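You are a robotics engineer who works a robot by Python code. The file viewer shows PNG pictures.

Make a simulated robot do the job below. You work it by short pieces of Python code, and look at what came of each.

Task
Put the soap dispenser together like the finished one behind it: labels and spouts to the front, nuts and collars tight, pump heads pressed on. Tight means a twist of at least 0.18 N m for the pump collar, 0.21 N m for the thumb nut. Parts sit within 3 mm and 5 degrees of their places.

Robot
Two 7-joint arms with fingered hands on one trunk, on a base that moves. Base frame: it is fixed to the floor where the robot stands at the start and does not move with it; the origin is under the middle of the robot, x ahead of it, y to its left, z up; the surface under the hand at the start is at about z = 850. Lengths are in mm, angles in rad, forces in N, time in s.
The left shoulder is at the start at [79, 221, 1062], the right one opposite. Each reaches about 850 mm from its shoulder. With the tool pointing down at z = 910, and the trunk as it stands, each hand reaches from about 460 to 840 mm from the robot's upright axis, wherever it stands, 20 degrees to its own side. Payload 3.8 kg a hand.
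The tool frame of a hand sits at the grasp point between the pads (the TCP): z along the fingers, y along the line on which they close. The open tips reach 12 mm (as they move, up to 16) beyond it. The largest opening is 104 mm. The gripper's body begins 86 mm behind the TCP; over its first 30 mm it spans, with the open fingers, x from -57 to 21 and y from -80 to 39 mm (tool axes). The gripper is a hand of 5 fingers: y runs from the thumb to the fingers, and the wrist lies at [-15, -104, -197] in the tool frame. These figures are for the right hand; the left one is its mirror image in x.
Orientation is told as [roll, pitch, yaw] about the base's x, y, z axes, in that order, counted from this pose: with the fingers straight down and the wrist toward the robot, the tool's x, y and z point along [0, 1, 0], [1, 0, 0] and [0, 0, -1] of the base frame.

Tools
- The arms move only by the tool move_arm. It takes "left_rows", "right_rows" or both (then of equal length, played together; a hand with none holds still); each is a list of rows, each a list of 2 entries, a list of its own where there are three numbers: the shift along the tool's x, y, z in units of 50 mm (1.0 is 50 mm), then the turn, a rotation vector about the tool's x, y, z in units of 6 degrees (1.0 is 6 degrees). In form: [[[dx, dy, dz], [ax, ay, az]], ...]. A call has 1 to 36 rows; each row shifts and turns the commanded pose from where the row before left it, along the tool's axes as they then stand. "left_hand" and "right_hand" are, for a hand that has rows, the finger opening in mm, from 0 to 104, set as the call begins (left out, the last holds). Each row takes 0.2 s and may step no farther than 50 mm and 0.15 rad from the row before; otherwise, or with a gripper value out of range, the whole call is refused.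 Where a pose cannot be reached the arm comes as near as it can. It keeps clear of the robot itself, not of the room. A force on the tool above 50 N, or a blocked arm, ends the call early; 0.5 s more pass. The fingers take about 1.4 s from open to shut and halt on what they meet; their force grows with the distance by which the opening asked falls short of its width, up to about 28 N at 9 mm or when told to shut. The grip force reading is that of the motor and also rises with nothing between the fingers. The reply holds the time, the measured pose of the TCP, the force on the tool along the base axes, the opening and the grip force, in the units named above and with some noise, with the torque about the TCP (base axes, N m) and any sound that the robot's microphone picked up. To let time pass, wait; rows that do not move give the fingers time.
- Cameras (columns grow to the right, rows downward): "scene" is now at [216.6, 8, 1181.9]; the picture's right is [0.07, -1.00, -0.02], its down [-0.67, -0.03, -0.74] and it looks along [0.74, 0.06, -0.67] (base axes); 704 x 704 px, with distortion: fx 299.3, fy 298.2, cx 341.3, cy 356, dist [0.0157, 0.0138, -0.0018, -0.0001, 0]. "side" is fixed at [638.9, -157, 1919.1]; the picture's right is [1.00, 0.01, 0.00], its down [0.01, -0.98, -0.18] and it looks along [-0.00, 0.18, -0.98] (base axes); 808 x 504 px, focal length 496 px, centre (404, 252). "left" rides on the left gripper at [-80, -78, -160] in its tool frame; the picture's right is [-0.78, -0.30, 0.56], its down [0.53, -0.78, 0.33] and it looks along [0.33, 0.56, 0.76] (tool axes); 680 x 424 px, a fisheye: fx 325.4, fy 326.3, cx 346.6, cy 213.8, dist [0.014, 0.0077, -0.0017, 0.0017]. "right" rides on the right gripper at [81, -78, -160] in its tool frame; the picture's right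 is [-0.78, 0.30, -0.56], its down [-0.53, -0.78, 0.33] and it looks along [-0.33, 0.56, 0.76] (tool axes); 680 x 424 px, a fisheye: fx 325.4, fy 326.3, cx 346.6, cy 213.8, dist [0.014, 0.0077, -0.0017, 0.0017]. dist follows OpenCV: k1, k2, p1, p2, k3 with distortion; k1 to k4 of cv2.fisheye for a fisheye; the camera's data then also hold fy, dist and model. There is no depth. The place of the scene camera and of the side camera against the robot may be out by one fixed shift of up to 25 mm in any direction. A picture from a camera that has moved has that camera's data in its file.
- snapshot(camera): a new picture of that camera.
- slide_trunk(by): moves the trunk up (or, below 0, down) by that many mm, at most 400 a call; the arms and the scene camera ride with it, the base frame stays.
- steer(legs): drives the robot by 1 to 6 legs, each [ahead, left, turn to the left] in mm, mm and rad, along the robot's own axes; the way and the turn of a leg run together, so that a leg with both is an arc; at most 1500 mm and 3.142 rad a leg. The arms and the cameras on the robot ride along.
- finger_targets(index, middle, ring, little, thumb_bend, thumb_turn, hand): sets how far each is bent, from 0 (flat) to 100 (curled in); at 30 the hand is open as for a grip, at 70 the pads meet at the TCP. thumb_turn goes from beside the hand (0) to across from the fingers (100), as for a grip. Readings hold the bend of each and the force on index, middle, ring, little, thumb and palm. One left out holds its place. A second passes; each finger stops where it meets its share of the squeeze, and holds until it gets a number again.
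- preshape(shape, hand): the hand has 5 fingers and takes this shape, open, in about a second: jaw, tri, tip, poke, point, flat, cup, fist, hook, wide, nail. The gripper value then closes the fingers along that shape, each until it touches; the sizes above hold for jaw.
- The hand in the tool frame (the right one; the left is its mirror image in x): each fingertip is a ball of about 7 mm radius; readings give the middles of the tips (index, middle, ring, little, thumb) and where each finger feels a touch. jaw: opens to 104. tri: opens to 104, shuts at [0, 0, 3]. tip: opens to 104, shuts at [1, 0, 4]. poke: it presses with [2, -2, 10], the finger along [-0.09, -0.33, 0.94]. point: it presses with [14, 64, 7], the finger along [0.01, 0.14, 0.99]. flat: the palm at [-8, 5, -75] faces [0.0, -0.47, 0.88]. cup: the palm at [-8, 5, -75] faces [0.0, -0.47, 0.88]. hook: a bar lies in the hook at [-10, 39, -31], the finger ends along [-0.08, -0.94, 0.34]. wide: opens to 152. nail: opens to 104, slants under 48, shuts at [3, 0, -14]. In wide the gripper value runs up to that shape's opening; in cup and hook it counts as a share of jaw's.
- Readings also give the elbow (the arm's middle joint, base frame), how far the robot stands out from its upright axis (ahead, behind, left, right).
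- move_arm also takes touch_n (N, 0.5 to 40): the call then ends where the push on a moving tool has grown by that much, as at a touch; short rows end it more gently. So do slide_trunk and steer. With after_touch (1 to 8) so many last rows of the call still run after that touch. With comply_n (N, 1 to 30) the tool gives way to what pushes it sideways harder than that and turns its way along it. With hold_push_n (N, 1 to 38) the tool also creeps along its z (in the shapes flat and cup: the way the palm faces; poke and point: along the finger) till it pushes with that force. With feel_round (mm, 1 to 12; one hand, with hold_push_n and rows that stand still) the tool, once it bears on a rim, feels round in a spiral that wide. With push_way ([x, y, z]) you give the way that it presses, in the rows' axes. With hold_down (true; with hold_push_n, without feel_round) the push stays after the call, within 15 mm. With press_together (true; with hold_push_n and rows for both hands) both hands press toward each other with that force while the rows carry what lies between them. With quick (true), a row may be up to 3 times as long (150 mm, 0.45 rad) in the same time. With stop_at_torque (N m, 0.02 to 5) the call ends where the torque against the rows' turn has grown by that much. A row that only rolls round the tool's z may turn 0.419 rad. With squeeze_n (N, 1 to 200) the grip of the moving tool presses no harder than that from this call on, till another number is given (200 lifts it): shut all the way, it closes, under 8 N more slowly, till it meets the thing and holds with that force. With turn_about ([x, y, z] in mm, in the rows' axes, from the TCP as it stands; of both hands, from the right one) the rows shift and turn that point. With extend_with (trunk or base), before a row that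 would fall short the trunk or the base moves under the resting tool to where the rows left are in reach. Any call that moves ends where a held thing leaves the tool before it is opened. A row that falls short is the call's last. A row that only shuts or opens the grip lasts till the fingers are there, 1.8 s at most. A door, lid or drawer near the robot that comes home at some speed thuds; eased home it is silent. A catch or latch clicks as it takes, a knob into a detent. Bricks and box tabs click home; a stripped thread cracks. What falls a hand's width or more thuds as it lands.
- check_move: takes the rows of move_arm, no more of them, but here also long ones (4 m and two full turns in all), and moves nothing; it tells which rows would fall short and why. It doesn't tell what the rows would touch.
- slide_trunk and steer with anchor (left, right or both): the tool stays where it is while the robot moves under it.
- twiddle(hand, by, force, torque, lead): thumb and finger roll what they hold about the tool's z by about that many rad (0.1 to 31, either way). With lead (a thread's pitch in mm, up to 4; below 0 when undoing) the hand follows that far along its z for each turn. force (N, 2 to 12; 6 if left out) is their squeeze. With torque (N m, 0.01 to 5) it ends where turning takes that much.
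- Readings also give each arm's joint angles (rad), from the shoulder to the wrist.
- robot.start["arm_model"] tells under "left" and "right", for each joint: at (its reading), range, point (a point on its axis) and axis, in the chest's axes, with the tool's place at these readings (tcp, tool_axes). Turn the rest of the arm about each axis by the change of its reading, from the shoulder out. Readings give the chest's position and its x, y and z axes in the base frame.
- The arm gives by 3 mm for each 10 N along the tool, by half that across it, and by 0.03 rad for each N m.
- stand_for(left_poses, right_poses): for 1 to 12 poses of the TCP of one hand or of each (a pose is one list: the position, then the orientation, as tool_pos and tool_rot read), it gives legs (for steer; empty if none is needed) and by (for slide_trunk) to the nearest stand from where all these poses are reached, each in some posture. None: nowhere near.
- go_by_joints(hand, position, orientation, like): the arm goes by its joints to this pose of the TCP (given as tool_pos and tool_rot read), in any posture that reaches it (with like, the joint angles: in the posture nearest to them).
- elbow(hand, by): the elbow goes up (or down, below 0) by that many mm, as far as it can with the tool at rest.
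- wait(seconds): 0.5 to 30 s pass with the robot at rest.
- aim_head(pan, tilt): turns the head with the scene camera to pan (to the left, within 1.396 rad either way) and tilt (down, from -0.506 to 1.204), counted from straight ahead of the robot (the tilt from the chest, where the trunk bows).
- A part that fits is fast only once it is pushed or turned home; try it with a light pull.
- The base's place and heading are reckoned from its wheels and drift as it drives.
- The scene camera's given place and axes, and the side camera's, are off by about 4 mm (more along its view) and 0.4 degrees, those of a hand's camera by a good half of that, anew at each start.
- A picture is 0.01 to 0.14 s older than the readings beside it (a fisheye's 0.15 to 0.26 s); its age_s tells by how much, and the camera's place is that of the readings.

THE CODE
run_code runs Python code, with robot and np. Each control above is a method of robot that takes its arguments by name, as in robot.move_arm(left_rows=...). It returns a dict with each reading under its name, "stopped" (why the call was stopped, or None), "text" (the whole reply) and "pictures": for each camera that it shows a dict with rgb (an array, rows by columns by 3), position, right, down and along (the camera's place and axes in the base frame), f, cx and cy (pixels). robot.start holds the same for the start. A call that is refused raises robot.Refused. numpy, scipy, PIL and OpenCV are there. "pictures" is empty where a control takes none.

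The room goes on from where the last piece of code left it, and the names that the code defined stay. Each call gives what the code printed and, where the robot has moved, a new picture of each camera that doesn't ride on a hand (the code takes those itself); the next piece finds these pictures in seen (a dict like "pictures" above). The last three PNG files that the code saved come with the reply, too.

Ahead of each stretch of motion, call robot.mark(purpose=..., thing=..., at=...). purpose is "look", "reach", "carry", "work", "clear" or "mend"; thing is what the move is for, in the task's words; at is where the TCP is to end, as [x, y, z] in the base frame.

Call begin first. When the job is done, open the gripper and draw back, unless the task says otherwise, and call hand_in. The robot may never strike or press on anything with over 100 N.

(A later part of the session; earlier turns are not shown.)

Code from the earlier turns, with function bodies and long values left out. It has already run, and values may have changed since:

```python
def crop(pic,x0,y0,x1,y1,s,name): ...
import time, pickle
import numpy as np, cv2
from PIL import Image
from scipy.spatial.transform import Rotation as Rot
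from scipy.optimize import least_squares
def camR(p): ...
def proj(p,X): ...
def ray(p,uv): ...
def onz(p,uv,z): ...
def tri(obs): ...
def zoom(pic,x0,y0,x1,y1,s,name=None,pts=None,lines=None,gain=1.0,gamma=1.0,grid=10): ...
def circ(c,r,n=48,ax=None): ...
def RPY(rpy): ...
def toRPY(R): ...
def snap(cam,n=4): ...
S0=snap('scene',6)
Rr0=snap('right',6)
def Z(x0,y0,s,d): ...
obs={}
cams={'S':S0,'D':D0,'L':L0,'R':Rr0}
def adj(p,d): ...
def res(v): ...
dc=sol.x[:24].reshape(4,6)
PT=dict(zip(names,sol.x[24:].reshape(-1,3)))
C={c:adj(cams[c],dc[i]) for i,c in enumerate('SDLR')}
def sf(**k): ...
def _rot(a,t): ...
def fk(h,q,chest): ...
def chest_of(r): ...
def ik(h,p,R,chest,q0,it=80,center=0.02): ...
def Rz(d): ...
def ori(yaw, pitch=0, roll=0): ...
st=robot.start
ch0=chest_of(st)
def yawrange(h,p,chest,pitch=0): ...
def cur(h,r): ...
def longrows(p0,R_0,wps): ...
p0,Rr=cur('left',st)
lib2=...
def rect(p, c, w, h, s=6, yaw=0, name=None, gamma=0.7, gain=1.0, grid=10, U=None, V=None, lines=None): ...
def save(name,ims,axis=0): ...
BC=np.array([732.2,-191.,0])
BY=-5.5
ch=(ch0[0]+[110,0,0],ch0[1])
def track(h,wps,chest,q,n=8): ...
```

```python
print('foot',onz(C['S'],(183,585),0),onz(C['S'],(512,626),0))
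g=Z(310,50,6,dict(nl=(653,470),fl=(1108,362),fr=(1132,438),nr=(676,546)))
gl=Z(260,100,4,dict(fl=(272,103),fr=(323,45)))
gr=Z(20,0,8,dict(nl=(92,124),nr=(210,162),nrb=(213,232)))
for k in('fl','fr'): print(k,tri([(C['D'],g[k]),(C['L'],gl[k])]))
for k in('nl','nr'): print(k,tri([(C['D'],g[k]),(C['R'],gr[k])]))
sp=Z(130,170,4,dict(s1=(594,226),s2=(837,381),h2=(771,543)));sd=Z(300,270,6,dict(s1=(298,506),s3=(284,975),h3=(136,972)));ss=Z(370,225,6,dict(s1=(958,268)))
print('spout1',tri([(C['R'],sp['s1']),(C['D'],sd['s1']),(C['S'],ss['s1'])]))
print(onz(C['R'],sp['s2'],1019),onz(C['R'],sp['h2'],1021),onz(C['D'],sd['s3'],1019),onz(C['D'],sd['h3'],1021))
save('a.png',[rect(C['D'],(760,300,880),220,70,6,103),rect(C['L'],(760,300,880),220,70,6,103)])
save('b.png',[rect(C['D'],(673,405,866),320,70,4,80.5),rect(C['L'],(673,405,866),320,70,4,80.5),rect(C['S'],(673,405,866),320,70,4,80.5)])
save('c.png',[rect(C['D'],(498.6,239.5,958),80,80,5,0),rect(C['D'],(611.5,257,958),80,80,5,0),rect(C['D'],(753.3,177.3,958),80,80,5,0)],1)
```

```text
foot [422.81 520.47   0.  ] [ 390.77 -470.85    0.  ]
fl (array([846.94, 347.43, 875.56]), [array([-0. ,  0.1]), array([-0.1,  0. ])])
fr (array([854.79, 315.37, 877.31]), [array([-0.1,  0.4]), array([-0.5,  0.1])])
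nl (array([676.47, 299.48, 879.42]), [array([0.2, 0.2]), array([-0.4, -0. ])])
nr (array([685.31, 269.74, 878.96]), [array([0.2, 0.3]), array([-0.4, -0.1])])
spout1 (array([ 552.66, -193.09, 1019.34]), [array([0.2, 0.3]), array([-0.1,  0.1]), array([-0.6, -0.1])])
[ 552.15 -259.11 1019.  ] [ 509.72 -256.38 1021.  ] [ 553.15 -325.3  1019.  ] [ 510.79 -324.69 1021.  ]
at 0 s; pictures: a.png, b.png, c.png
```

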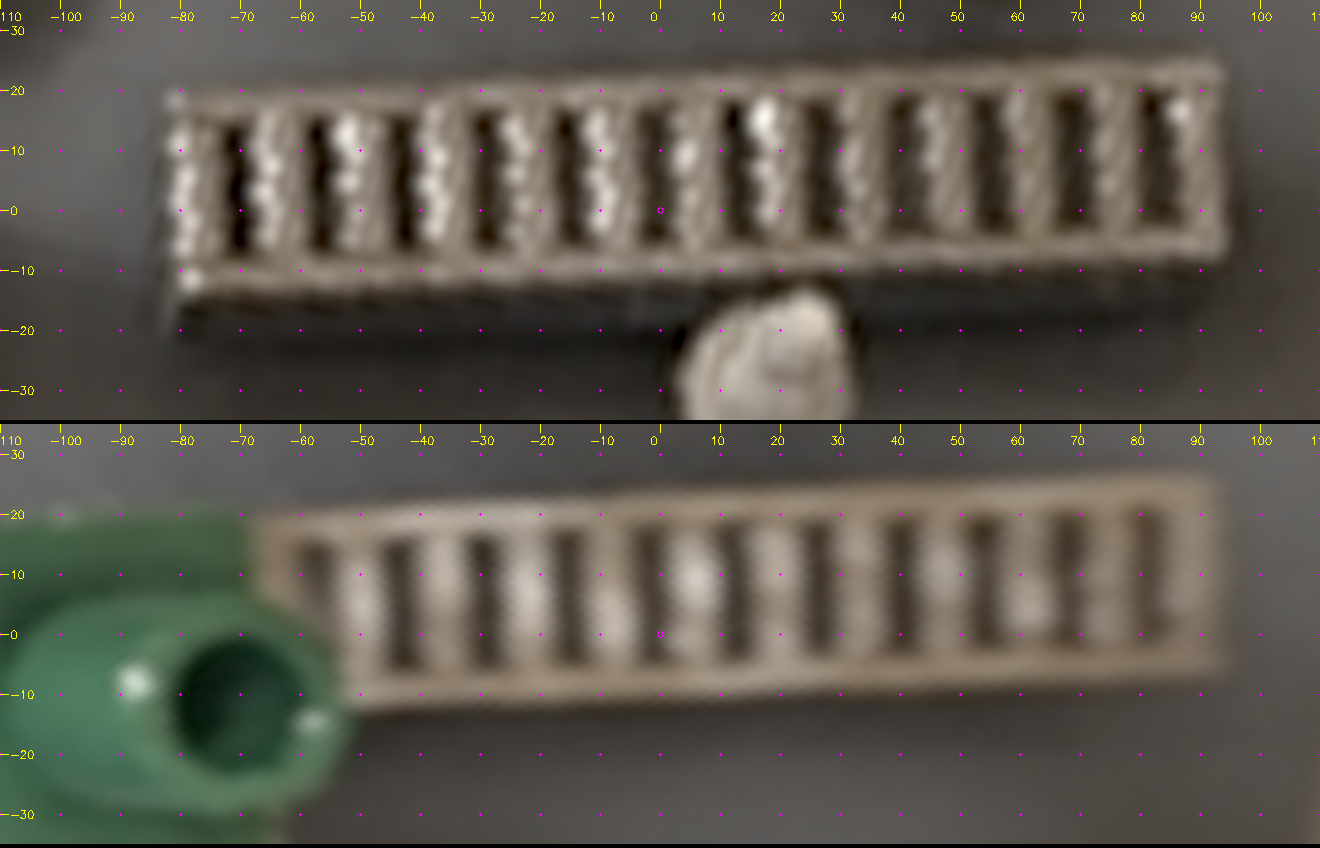

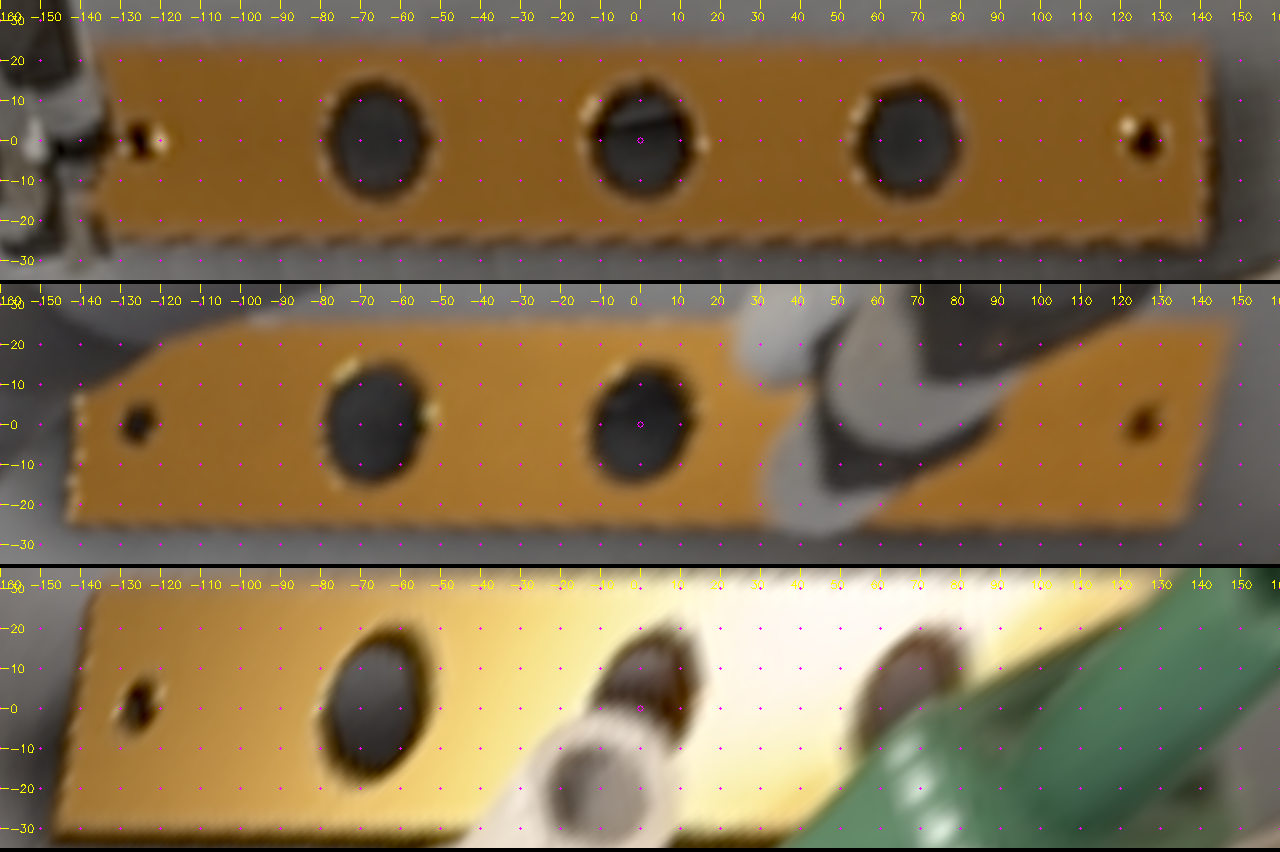

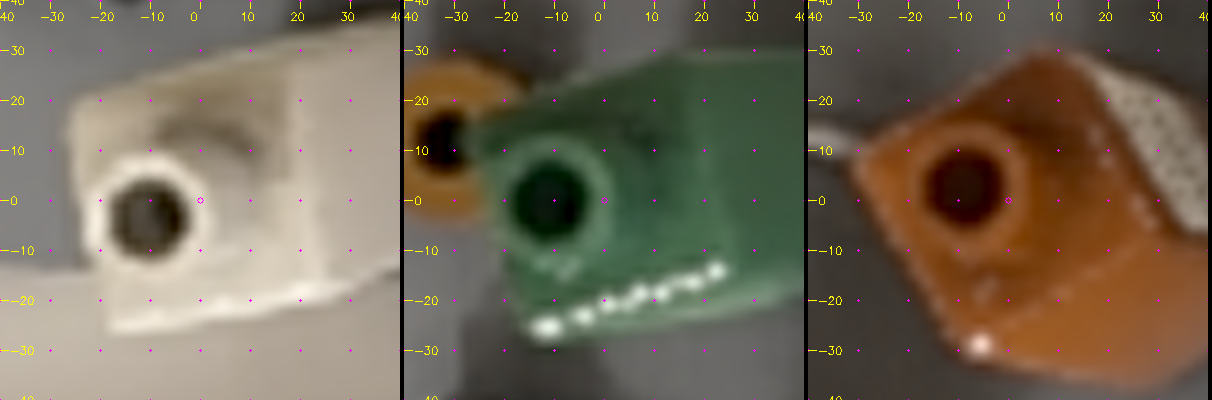

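```python
mot='''
LAST={'r':robot.start}
def pose(h,r=None):
    r=r or LAST['r'];return np.array(r[h+'_tool_pos'],float),RPY(r[h+'_tool_rot'])
def plan(p0,R_0,wps,v=42.,w=0.13,blend=35.,vend=None,n=None):
    """poses for each row along a rounded polyline; wps: (pos,R[,speed mm/row on the leg to it])"""
    Ps=[np.array(p0,float)];Rs=[R_0];Vs=[]
    for wp in wps:
        Ps.append(np.array(wp[0],float));Rs.append(Rs[-1] if wp[1] is None else wp[1]);Vs.append(wp[2] if len(wp)>2 else v)
    N=len(wps);rv=[Rot.from_matrix(Rs[i+1]@Rs[i].T).as_rotvec() for i in range(N)]
    T=np.array([max(np.linalg.norm(Ps[i+1]-Ps[i])/Vs[i],np.linalg.norm(rv[i])/w,1e-3) for i in range(N)])
    Ls=[max(np.linalg.norm(Ps[i+1]-Ps[i]),1e-6) for i in range(N)]
    t0=np.r_[0,np.cumsum(T)]
    # each leg's progress is a ramp smoothed at both ends; neighbouring legs overlap within the blend
    ha=[min(T[i]*.5,1.0) if i==0 else None for i in range(N)]
    hb=[]
    for i in range(N-1): hb.append(min(T[i]*min(.5,blend/Ls[i]),T[i+1]*min(.5,blend/Ls[i+1]),1.5))
    hs=[min(T[0]*.5,.8)]+hb+[min(T[-1]*.5,.8)]
    def sm(t,h): return 0. if t<=-h else (t if t>=h else (t+h)**2/(4*h))
    ta,tb=-hs[0],t0[-1]+hs[-1];m=n or int(np.ceil(tb-ta));out=[]
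    for t in np.linspace(ta,tb,m+1)[1:]:
        p=Ps[0].copy();R=Rs[0]
        for i in range(N):
            s=(sm(t-t0[i],max(hs[i],1e-6))-sm(t-t0[i+1],max(hs[i+1],1e-6)))/T[i]
            p=p+(Ps[i+1]-Ps[i])*s;R=Rot.from_rotvec(rv[i]*s).as_matrix()@R
        out.append((p,R))
    return out
def torows(p0,R_0,poses):
    rows=[]
    for p,R in poses:
        rows.append([[float(a) for a in R_0.T@(p-p0)/50],[float(a) for a in Rot.from_matrix(R_0.T@R).as_rotvec()/np.radians(6)]]);p0,R_0=p,R
    return rows
def show(r,hs=('left','right')):
    print('t',r.get('t'),'stopped:',r['stopped'])
    for h in hs:
        print(h,r[h+'_tool_pos'],np.degrees(r[h+'_tool_rot']).round(1),'F',r[h+'_force'],'T',r[h+'_torque'],'open',r[h+'_opening'],'grip',r[h+'_grasp_force'],r[h+'_finger forces'])
    extra=[l for l in r['text'].split('\\n') if not l.startswith(('left_','right_','t:','trunk travel','robot x','stands out','chest ','head pan'))]
    if extra: print(' | '.join(extra))
def do(r,hs=('left','right')):
    LAST['r']=r;show(r,hs);return r
def chk(h,wps,shift=(0,0,0),**k):
    p0,R_0=pose(h);wps=[(np.array(w[0],float)-shift,)+tuple(w[1:]) for w in wps]
    ps=plan(p0,R_0,wps,**k)
    while len(ps)>36: ps=ps[::-1][::2][::-1]
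    r=robot.check_move(**{h+'_rows':torows(p0,R_0,ps)});return r['text'].split(h+' fingertips')[0].replace('\\n',' | ')
def go(h,wps,opening=None,v=42.,w=0.13,blend=35.,hold=0,check=True,**kw):
    p0,R_0=pose(h);ps=plan(p0,R_0,wps,v=v,w=w,blend=blend);rows=torows(p0,R_0,ps)+[[[0,0,0],[0,0,0]]]*hold
    if check:
        t=chk(h,wps,v=v,w=w,blend=blend)
        if 'every row is in reach' not in t: raise Exception(t)
    for i in range(0,len(rows),36):
        a={h+'_rows':rows[i:i+36]}
        if opening is not None and i==0: a[h+'_hand']=opening
        r=robot.move_arm(**a,**kw);LAST['r']=r
        if r['stopped']: break
    show(r,(h,));return r
def go2(lw,rw,lo=None,ro=None,**kw):
    pl,pr=pose('left'),pose('right')
    n=max(len(plan(*pl,lw)),len(plan(*pr,rw)))
    a=dict(left_rows=torows(*pl,plan(*pl,lw,n=n)),right_rows=torows(*pr,plan(*pr,rw,n=n)))
    t=robot.check_move(**a)['text']
    if 'every row is in reach' not in t: raise Exception(t)
    if lo is not None: a['left_hand']=lo
    if ro is not None: a['right_hand']=ro
    return do(robot.move_arm(**a,**kw))
def grip(h,o,n=1,**kw):
    return do(robot.move_arm(**{h+'_rows':[[[0,0,0],[0,0,0]]]*n,h+'_hand':o},**kw),(h,))
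def mark(p,t,at): robot.mark(purpose=p,thing=t,at=[float(a) for a in at])
'''
open('mot.py','w').write(mot);exec(mot)
sh=(125,0,0)
print(chk('left',[((560,120,1060),ori(-92,8)),((550,76,1000),None),((550,76,868),None),((550,76,1000),None),((655,-183,1000),ori(-5.5,8)),((655,-183,872),None)],sh))
print(chk('left',[((780,312,1060),ori(-75)),((780,312,872),None)],sh))
print(chk('left',[((673,405,1060),ori(-99,15)),((673,405,862),None)],sh))
print(chk('left',[((732,-191,1020),ori(-5.5)),((732,-191,965),None)],sh))
print(chk('left',[((879,442,1000),ori(20)),((879,442,862),None)],sh))
```

```text
every row is in reach | 
every row is in reach | 
every row is in reach | 
left hand would fall short: row 14 (row 14: the arm would meet the other arm; short by 33.0 mm and 0.0 rad; another posture of the arm reaches the last pose; with extend_with the robot looks for a place from which the rows are in reach) | 
every row is in reach |
at 0 s; pictures: scene, side
```

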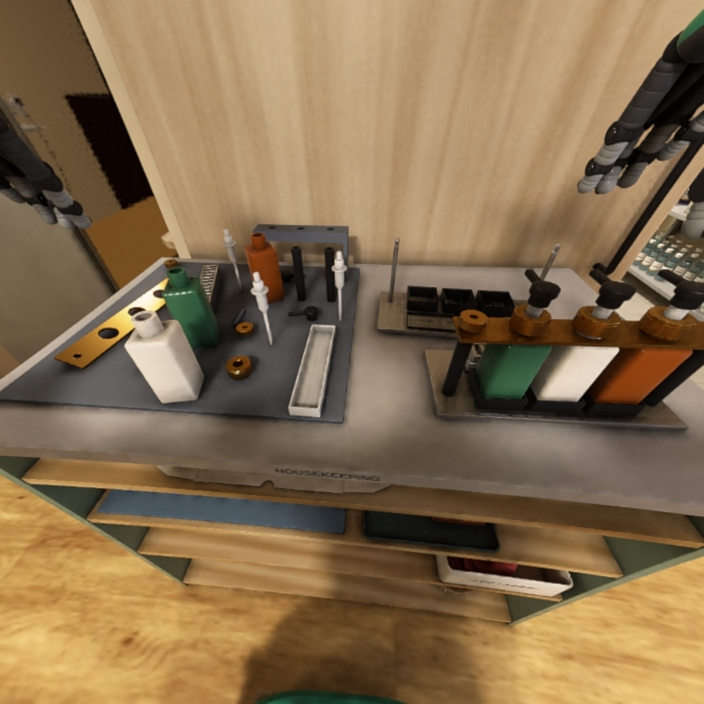

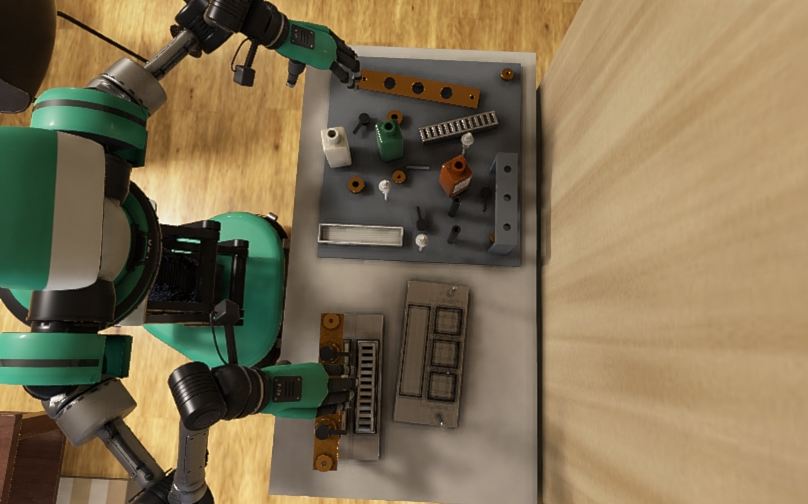

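```python
mark('reach','drip tray',(550,76,868))
r=do(robot.steer(legs=[[125,0,0]]));print(r['robot x, y, heading'],r['chest position'])
r=do(robot.preshape(shape='tri',hand='left'),('left',));print(r['left_fingertips'],r['left_bend'])
S1=snap('scene',3);L1=snap('left',3);R1=snap('right',3);D1=snap('side',3)
zoom(L1,0,0,680,424,2,'a.png',grid=40,gamma=.7);zoom(R1,0,0,680,424,2,'b.png',grid=40,gamma=.7);
```

```text
t 1.8 stopped: None
left [612.3, 298.3, 1070.6] [-0.1  0.  -0.1] F [-0.6, 0.1, 0.3] T [-0.01, -0.06, 0.0] open 103.7 grip 0.0 [0.0, 0.0, 0.0, 0.0, 0.0, 0.0]
right [625.9, -221.3, 1104.2] [0.  0.1 0. ] F [-0.4, -0.5, -0.3] T [0.01, 0.02, 0.0] open 103.7 grip 0.0 [0.0, 0.1, 0.0, 0.0, 0.0, 0.0]
[119.7, -2.9, 0.0] [163.6, 1.8, 1071.2]
t 2.7 stopped: None
left [614.2, 297.0, 1070.1] [-0.1  0.   0. ] F [1.1, -0.3, 0.5] T [-0.01, -0.01, -0.03] open 101.9 grip 0.0 [0.0, 0.0, 0.1, 0.0, 0.1, 0.0]
[[-8.7, 57.4, 3.3], [9.0, 58.8, 4.7], [24.9, -8.2, -49.5], [37.3, -7.9, -56.1], [0.2, -58.7, 2.4]] [31.0, 30.0, 92.0, 92.0, 30.0, 97.0]
at 3 s; pictures: scene, side, a.png, b.png
```

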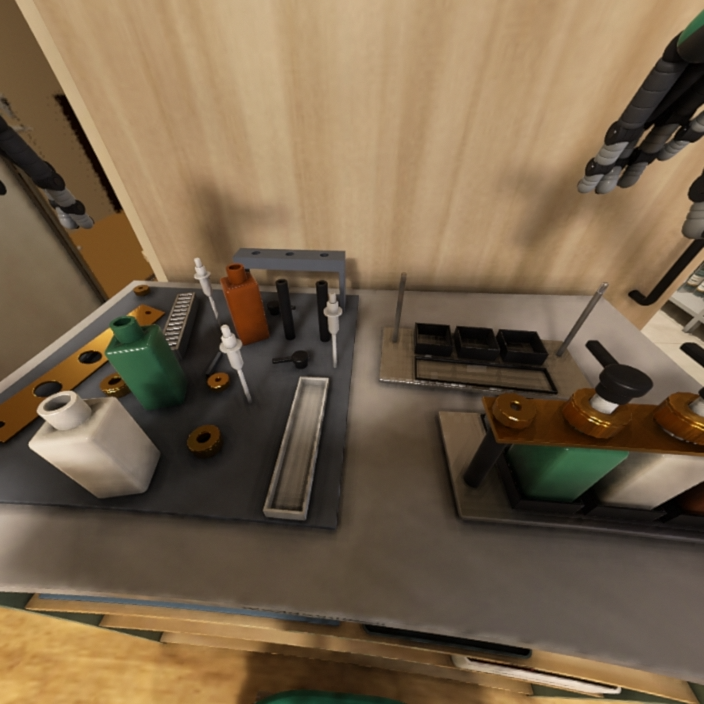

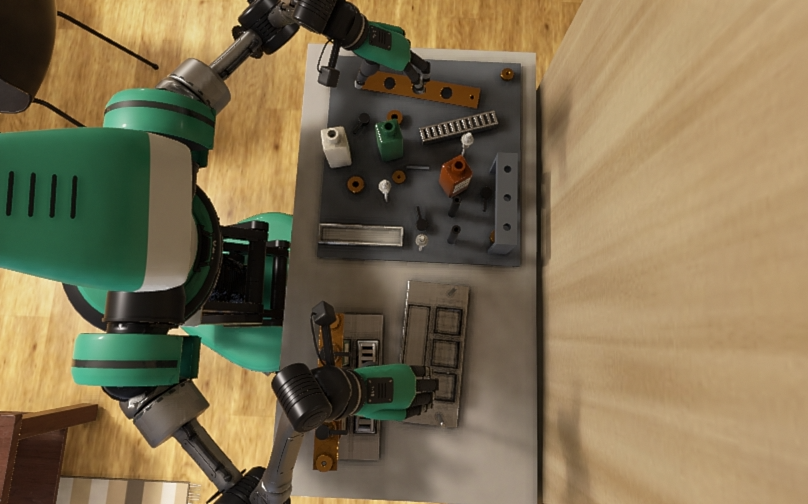

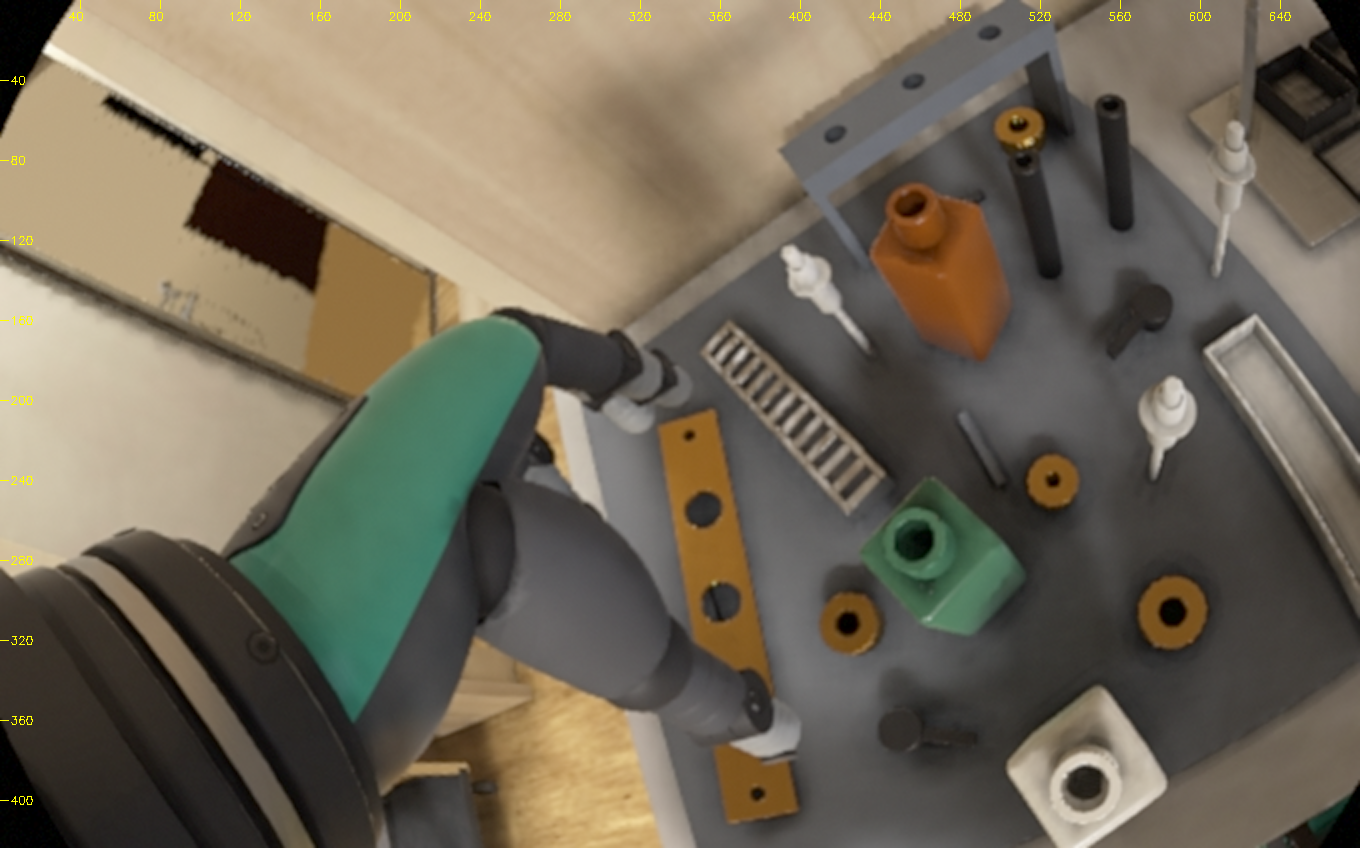

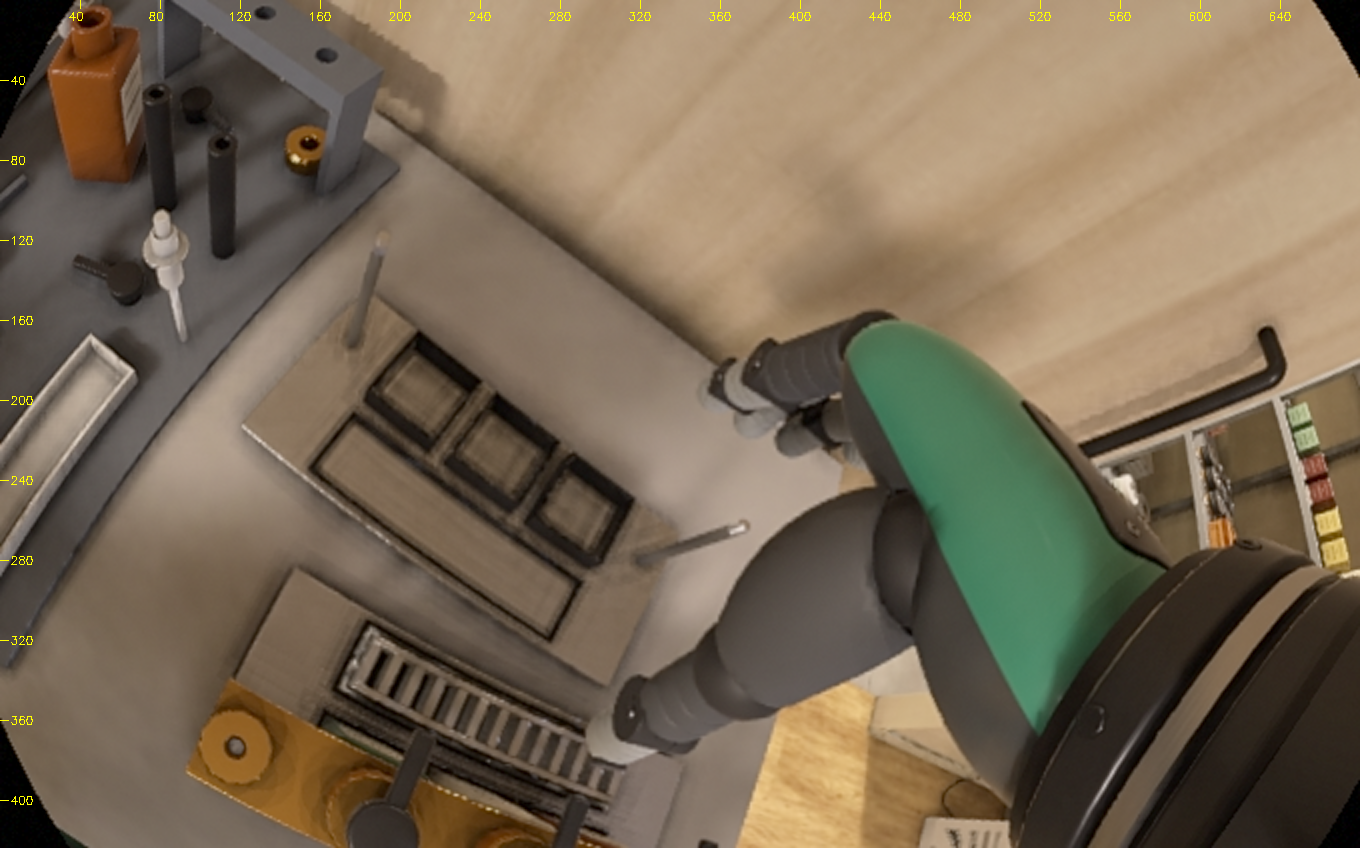

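```python
ba='''
from scipy.sparse import lil_matrix
def corr(p,cc,st_,nz):
    """given camera -> world: mount correction cc (camera frame), reading noise nz, stance st_"""
    Rc=camR(p).T;t=np.array(p['position'],float)+Rc@cc[:3]+nz[:3];Rc=Rot.from_rotvec(nz[3:]).as_matrix()@Rc@Rot.from_rotvec(cc[3:]).as_matrix()
    Rs=Rz(np.degrees(st_[2]));t=Rs@t+[st_[0],st_[1],0];Rc=Rs@Rc
    q=dict(p);q['position']=t;q['right'],q['down'],q['along']=Rc.T;return q
def W(rec):
    return corr(rec['p'],CC[rec['cam']],ST[rec['st']] if rec['cam']!='side' else np.zeros(3),rec['nz'])
def patch(q,X,rad,s=2.):
    n=int(rad*s);a=np.arange(-n,n+1)/s
    G=np.array(X,float)+a[:,None,None]*[1.,0,0]+a[None,:,None]*[0,1.,0]
    uv=proj(q,G.reshape(-1,3)).reshape(len(a),len(a),2).astype(np.float32);H,W_=q['rgb'].shape[:2]
    if uv[...,0].min()<1 or uv[...,1].min()<1 or uv[...,0].max()>W_-2 or uv[...,1].max()>H-2: return None
    g=np.sqrt(q['rgb'].astype(np.float32).mean(2)/255)
    return cv2.GaussianBlur(cv2.remap(g,uv[...,0],uv[...,1],cv2.INTER_CUBIC),(0,0),s*.7)
def match(rec,names,search=6,thr=.85,rad=8):
    q=W(rec);out={}
    for n in names:
        X=PT[n];o=q['position'];d=(X-o)/np.linalg.norm(X-o)
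        if d@q['along']<.3 or d[2]>-.3: continue
        big=patch(q,X,rad+search)
        if big is None: continue
        best=None
        for ref in PICS:
            if ref is rec or n not in ref.get('man',()): continue
            qr=W(ref);Xr=onz(qr,ref['obs'][n],X[2]);tp=patch(qr,Xr,rad)
            if tp is None: continue
            m=cv2.matchTemplate(big,tp,cv2.TM_CCOEFF_NORMED);i,j=np.unravel_index(m.argmax(),m.shape)
            if i in(0,m.shape[0]-1) or j in(0,m.shape[1]-1): continue
            di=.5*(m[i-1,j]-m[i+1,j])/(m[i-1,j]-2*m[i,j]+m[i+1,j]);dj=.5*(m[i,j-1]-m[i,j+1])/(m[i,j-1]-2*m[i,j]+m[i,j+1])
            if best is None or m[i,j]>best[0]: best=(m[i,j],np.array([(i+di)/2-search,(j+dj)/2-search,0]))
        if best and best[0]>thr: out[n]=tuple(proj(q,X+best[1])[0])
    return out
def addpic(cam,p,obs=None,tool=None):
    rec=dict(cam=cam,p=p,st=STANCE[0],nz=np.zeros(6),obs=dict(obs or {}),man=set(obs or {}),tool=tool);PICS.append(rec);return rec
CAMS=['scene','side','left','right']
def bundle(verbose=True):
    recs=[r for r in PICS if len(r['obs'])>=2]
    nm=sorted({k for r in recs for k in r['obs'] if sum(k in e['obs'] for e in recs)>=2});ix={n:i for i,n in enumerate(nm)}
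    for n in nm:
        if n not in PT: PT[n]=tri([(W(r),r['obs'][n]) for r in recs if n in r['obs']])[0]
    sts=[k for k in sorted(ST) if k!=1];a=24;b=a+3*len(sts);c=b+6*len(recs)
    sc=np.array([1,1,1,.003,.003,.003])
    def unpack(v):
        cc={k:v[6*i:6*i+6]*sc for i,k in enumerate(CAMS)};s_={k:v[a+3*i:a+3*i+3]*[1,1,.003] for i,k in enumerate(sts)};s_[1]=np.zeros(3)
        return cc,s_,v[b:c].reshape(-1,6)*sc,v[c:].reshape(-1,3)
    dat=[([ix[n] for n in r['obs'] if n in ix],np.array([r['obs'][n] for n in r['obs'] if n in ix])) for r in recs]
    def res(v):
        cc,s_,nz,X=unpack(v);out=[]
        for i,r in enumerate(recs):
            q=corr(r['p'],cc[r['cam']],s_[r['st']] if r['cam']!='side' else np.zeros(3),nz[i])
            e=((proj(q,X[dat[i][0]])-dat[i][1])/.4).ravel();out.append(np.sign(e)*np.sqrt(2*np.log1p(e*e/2)))
            out.append(nz[i]/([.9]*3+[.0015]*3 if r['cam']!='side' else [.01]*3+[1e-5]*3))
        for k in CAMS: out.append(cc[k]/([15.]*3+[.007]*3 if k in('scene','side') else [2.]*3+[.005]*3))
        for k in sts: out.append(s_[k]/[8,8,.012])
        return np.concatenate(out)
    v0=np.concatenate([CC[k]/sc for k in CAMS]+[ST[k]/[1,1,.003] for k in sts]+[r['nz']/sc for r in recs]+[PT[n] for n in nm])
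    M=lil_matrix((len(res(v0)),len(v0)),dtype=int);row=0
    for i,r in enumerate(recs):
        m=2*len(dat[i][0]);ci=CAMS.index(r['cam']);M[row:row+m,6*ci:6*ci+6]=1;M[row:row+m+6,b+6*i:b+6*i+6]=1
        if r['st'] in sts: j=sts.index(r['st']);M[row:row+m,a+3*j:a+3*j+3]=1
        for k,j in enumerate(dat[i][0]): M[row+2*k:row+2*k+2,c+3*j:c+3*j+3]=1
        row+=m+6
    for k in range(b): M[row+k,k]=1
    from scipy.optimize._numdiff import approx_derivative,group_columns
    gr=group_columns(M.tocsr())
    sol=least_squares(res,v0,jac=lambda v:approx_derivative(res,v,method='2-point',abs_step=1e-4,sparsity=(M.tocsr(),gr)).toarray(),max_nfev=40)
    cc,s_,nz,X=unpack(sol.x);CC.update(cc);ST.update(s_)
    for i,r in enumerate(recs): r['nz']=nz[i]
    for n in nm: PT[n]=X[ix[n]]
    if verbose:
        for k in CAMS: print(k,CC[k][:3],np.degrees(CC[k][3:]))
        print({k:(v[:2].round(1).tolist(),round(float(np.degrees(v[2])),2)) for k,v in ST.items()})
        for i,r in list(enumerate(recs))[-6:]:
            e=proj(W(r),X[dat[i][0]])-dat[i][1];print(r['cam'],r['st'],len(e),'med px %.2f'%np.median(np.hypot(*e.T)),'nz',r['nz'][:3],np.degrees(r['nz'][3:]))
def refine(rec):
    nm=[n for n in rec['obs'] if n in PT]
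    if len(nm)<2: return
    X=np.array([PT[n] for n in nm]);uv=np.array([rec['obs'][n] for n in nm]);sc=np.array([1.2]*3+[.002]*3)
    def res(v):
        rec['nz']=v*sc;e=((proj(W(rec),X)-uv)/.4).ravel();return np.r_[np.sign(e)*np.sqrt(2*np.log1p(e*e/2)),v]
    rec['nz']=least_squares(res,np.zeros(6)).x*sc
    rec['err']=np.median(np.hypot(*(proj(W(rec),X)-uv).T))
def look(cam,n=2,search=5):
    p=snap(cam,n);rec=addpic(cam,p,tool=pose(cam) if cam in('left','right') else None)
    if cam!='side':
        rec['obs']=match(rec,FLAT,search);refine(rec)
        print(cam,len(PICS)-1,len(rec['obs']),'marks, px %.2f'%rec.get('err',-1),'nz',rec['nz'][:3],np.degrees(rec['nz'][3:]))
    q=W(rec);q['rec']=rec;return q
'''
open('ba.py','w').write(ba);exec(ba)
PICS=[];STANCE=[0];ST={0:np.zeros(3),1:np.zeros(3)};CC={}
for i,(c,k) in enumerate(zip('SDLR',CAMS)):
    Rc=camR(cams[c]);CC[k]=np.r_[Rc@dc[i,:3],Rc@dc[i,3:]];addpic(k,cams[c],obs[c])
FLAT=['b_nl','b_nr','b_fl','col1','col2','col3','gneck','wneck','oneck','mat_fr','mat_nr','mb_fl','mnutL','nut1','nut2','pl_h1','pl_h2','pl_s1','pl_s2','rk1','rk2','rk3','sl_fl','sl_fr','sl_nl','sl_nr','t_fl','t_fr','t_nl','t_nr','slA','slB']
STANCE[0]=1
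for k,p in(('scene',S1),('left',L1),('right',R1)):
    rec=addpic(k,p);rec['obs']=match(rec,FLAT,8);print(k,list(rec['obs']))
PICS[-2]['obs'].update(Z(0,0,2,dict(p1top=(1171,384),p1tip=(1155,477),p2top=(1233,127),p2tip=(1217,274),p3top=(789,251),p3tip=(872,353))))
PICS[-1]['obs'].update(Z(0,0,2,dict(p2top=(161,215),p2tip=(184,338),rodL=(383,236),rodR=(744,526),rodLb=(352,343),rodRb=(642,561))))
t0=time.time();bundle();print(time.time()-t0)
for n in('t_fl','t_fr','t_nl','t_nr','sl_fl','sl_fr','sl_nl','sl_nr','rodL','rodR','p1top','p1tip','p2top','p3top','p3tip','mat_nr','slA','slB','col3'): print(n,PT[n].round(1))
```

```text
scene ['b_nl', 'b_fl', 'col1', 'col2', 'gneck', 'wneck', 'oneck', 'mat_fr', 'mat_nr', 'nut1', 'nut2', 'pl_h1', 'pl_s2', 'rk1', 'rk2', 'rk3', 'sl_fl', 'sl_fr', 'sl_nl', 'sl_nr', 't_fl', 't_fr', 't_nl', 't_nr', 'slA', 'slB']
left ['b_fl', 'col1', 'col2', 'col3', 'gneck', 'wneck', 'oneck', 'nut1', 'pl_h1', 'pl_s1', 'pl_s2', 'rk1', 'rk2', 'rk3', 'sl_fl', 't_fl', 't_fr', 'slA']
right ['b_nr', 'col3', 'mat_fr', 'mb_fl', 'rk3', 'sl_fl', 'sl_fr', 'sl_nl', 'sl_nr', 't_fl', 't_fr', 'slB']
scene [15.46 -1.86 10.36] [0.4  0.39 0.01]
side [ 4.78 15.62 -1.87] [ 0.03  0.22 -0.12]
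left [ 0.26  1.43 -1.5 ] [-0.23  0.05  0.13]
right [-0.08 -1.49  1.12] [-0.09  0.17  0.08]
{0: ([-2.9, -1.5], 0.01), 1: ([0.0, 0.0], 0.0)}
side 0 49 med px 0.30 nz [ 0. -0. -0.] [ 0. -0.  0.]
left 0 36 med px 0.26 nz [-0.2   0.31  0.18] [ 0.02 -0.    0.03]
right 0 31 med px 0.33 nz [ 0.17 -0.25  0.25] [ 0.    0.03 -0.04]
scene 1 26 med px 0.32 nz [0.05 0.03 0.  ] [-0.    0.01 -0.01]
left 1 24 med px 0.26 nz [-0.21 -0.3  -0.08] [-0.01  0.03 -0.02]
right 1 18 med px 0.27 nz [ 0.19  0.35 -0.33] [-0.02 -0.04  0.02]
3.826564073562622
t_fl [642.6  73.7 870.6]
t_fr [640.5  32.  871.8]
t_nl [460.2  79.5 870.8]
t_nr [459.3  37.2 870.3]
sl_fl [702.  -97.4 858.7]
sl_fr [ 684.2 -281.7  860. ]
sl_nl [656.9 -92.5 860.4]
sl_nr [ 639.6 -277.7  859.7]
rodL [743.9 -67.9 980.5]
rodR [ 718.1 -316.5  981.8]
p1top [605.  138.  984.2]
p1tip [603.8 138.1 855.2]
p2top [680.2  27.6 984.5]
p3top [771.9 239.9 983.5]
p3tip [770.8 240.5 858.2]
mat_nr [455.6   8.8 853. ]
slA [749.2 110.  961.3]
slB [747.3  49.8 961.4]
col3 [849.   56.5 874. ]
at 3 s; pictures: none, as the robot has not moved
```

```python
mark('reach','drip tray',(548,75,868))
r=go2([((552,110,1045),ori(-80,6)),((548,75,1010),ori(-91.8,6)),((548,75,925),None)],[((680,-340,1090),ori(5)),((720,-435,1040),ori(10))],lo=22)
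print(r['left_fingertips'],r['left_elbow'],r['right_elbow'],r['chest position'],r['left_joint angles'])
L=look('left');S=look('scene');Rr=look('right')
zoom(L,180,60,560,424,3,'a.png',grid=20,gamma=.7);zoom(S,0,150,400,560,3,'b.png',grid=20,gamma=.7);
```

```text
Traceback (most recent call last):
  File "code17", line 3, in <module>
    r=go2([((552,110,1045),ori(-80,6)),((548,75,1010),ori(-91.8,6)),((548,75,925),None)],[((680,-340,1090),ori(5)),((720,-435,1040),ori(10))],lo=22)
Exception: right hand would fall short: row 13, 14, 15 (row 13: joint 7 at its end (1 is at the shoulder); short by 14.0 mm and 0.017 rad; another posture of the arm reaches the last pose; with extend_with the robot looks for a place from which the rows are in reach)
left fingertips at the last pose, as now bent (base frame): [[536.0, 19.0, 917.0], [554.0, 17.0, 916.0], [572.0, 78.0, 976.0], [584.0, 78.0, 982.0], [549.0, 135.0, 930.0]]
right fingertips at the last pose, as now bent (base frame): [[776.0, -419.0, 1038.0], [780.0, -436.0, 1037.0], [783.0, -453.0, 1041.0], [783.0, -468.0, 1060.0], [662.0, -446.0, 1039.0]]
at 3 s; pictures: scene, side
```

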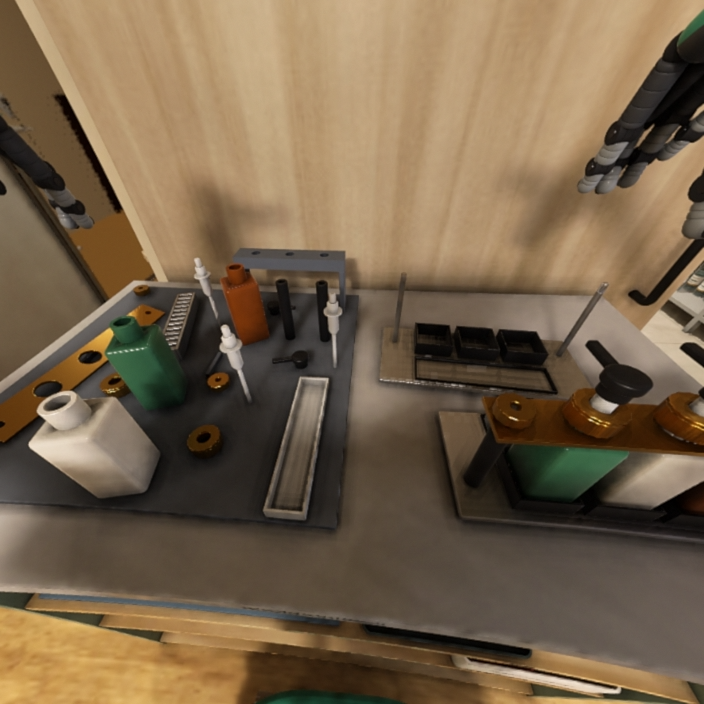

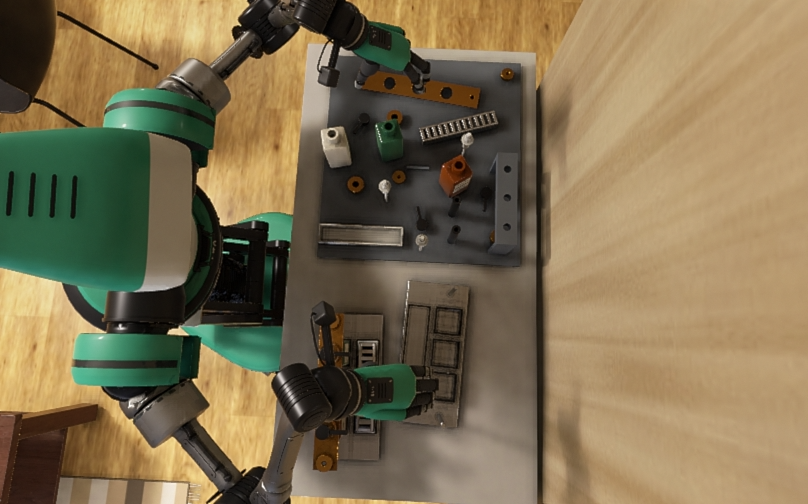

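```python
mark('reach','drip tray',(548,75,868))
r=go2([((552,110,1045),ori(-80,6)),((548,75,1010),ori(-91.8,6)),((548,75,925),None)],[((680,-340,1090),ori(-1)),((730,-440,1040),ori(-3))],lo=22)
print(r['left_fingertips'],r['left_elbow'],r['right_elbow'],r['chest position'],r['left_joint angles'])
L=look('left');S=look('scene');Rr=look('right')
zoom(L,180,60,560,424,3,'a.png',grid=20,gamma=.7);zoom(S,0,150,400,560,3,'b.png',grid=20,gamma=.7);
```

```text
t 6.5 stopped: None
left [547.2, 76.0, 927.2] [  0.1   6.2 -91.9] F [0.0, 0.5, 0.0] T [0.02, 0.02, 0.02] open 20.9 grip 0.1 [0.0, 0.0, 0.1, 0.0, 0.0, 0.0]
right [729.2, -440.1, 1039.5] [ 0.1  0.3 -3. ] F [0.0, 0.0, -0.1] T [0.0, 0.03, -0.01] open 103.7 grip 0.0 [0.0, 0.1, 0.0, 0.1, 0.0, 0.1]
left joints allow a turn about the tool's z of: [2.618, -3.665] | right joints allow a turn about the tool's z of: [2.094, 0.0]
[[-8.1, 17.5, 3.8], [9.0, 18.7, 3.5], [24.6, -7.1, -56.0], [36.0, -8.9, -61.2], [0.9, -19.4, 2.9]] [414.4, 401.2, 972.3] [348.8, -472.7, 1063.3] [162.8, -0.4, 1071.8] [1.321, 0.737, -0.791, 2.047, 1.653, -1.616, -0.412]
left 7 6 marks, px 0.65 nz [-0.61  0.59 -1.06] [ 0.05  0.01 -0.02]
scene 8 25 marks, px 0.36 nz [-0.18  0.11 -0.1 ] [-0.04 -0.03 -0.01]
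right 9 3 marks, px 0.25 nz [ 0.11 -0.61  0.29] [ 0.01 -0.04  0.08]
at 6 s; pictures: scene, side, a.png, b.png
```

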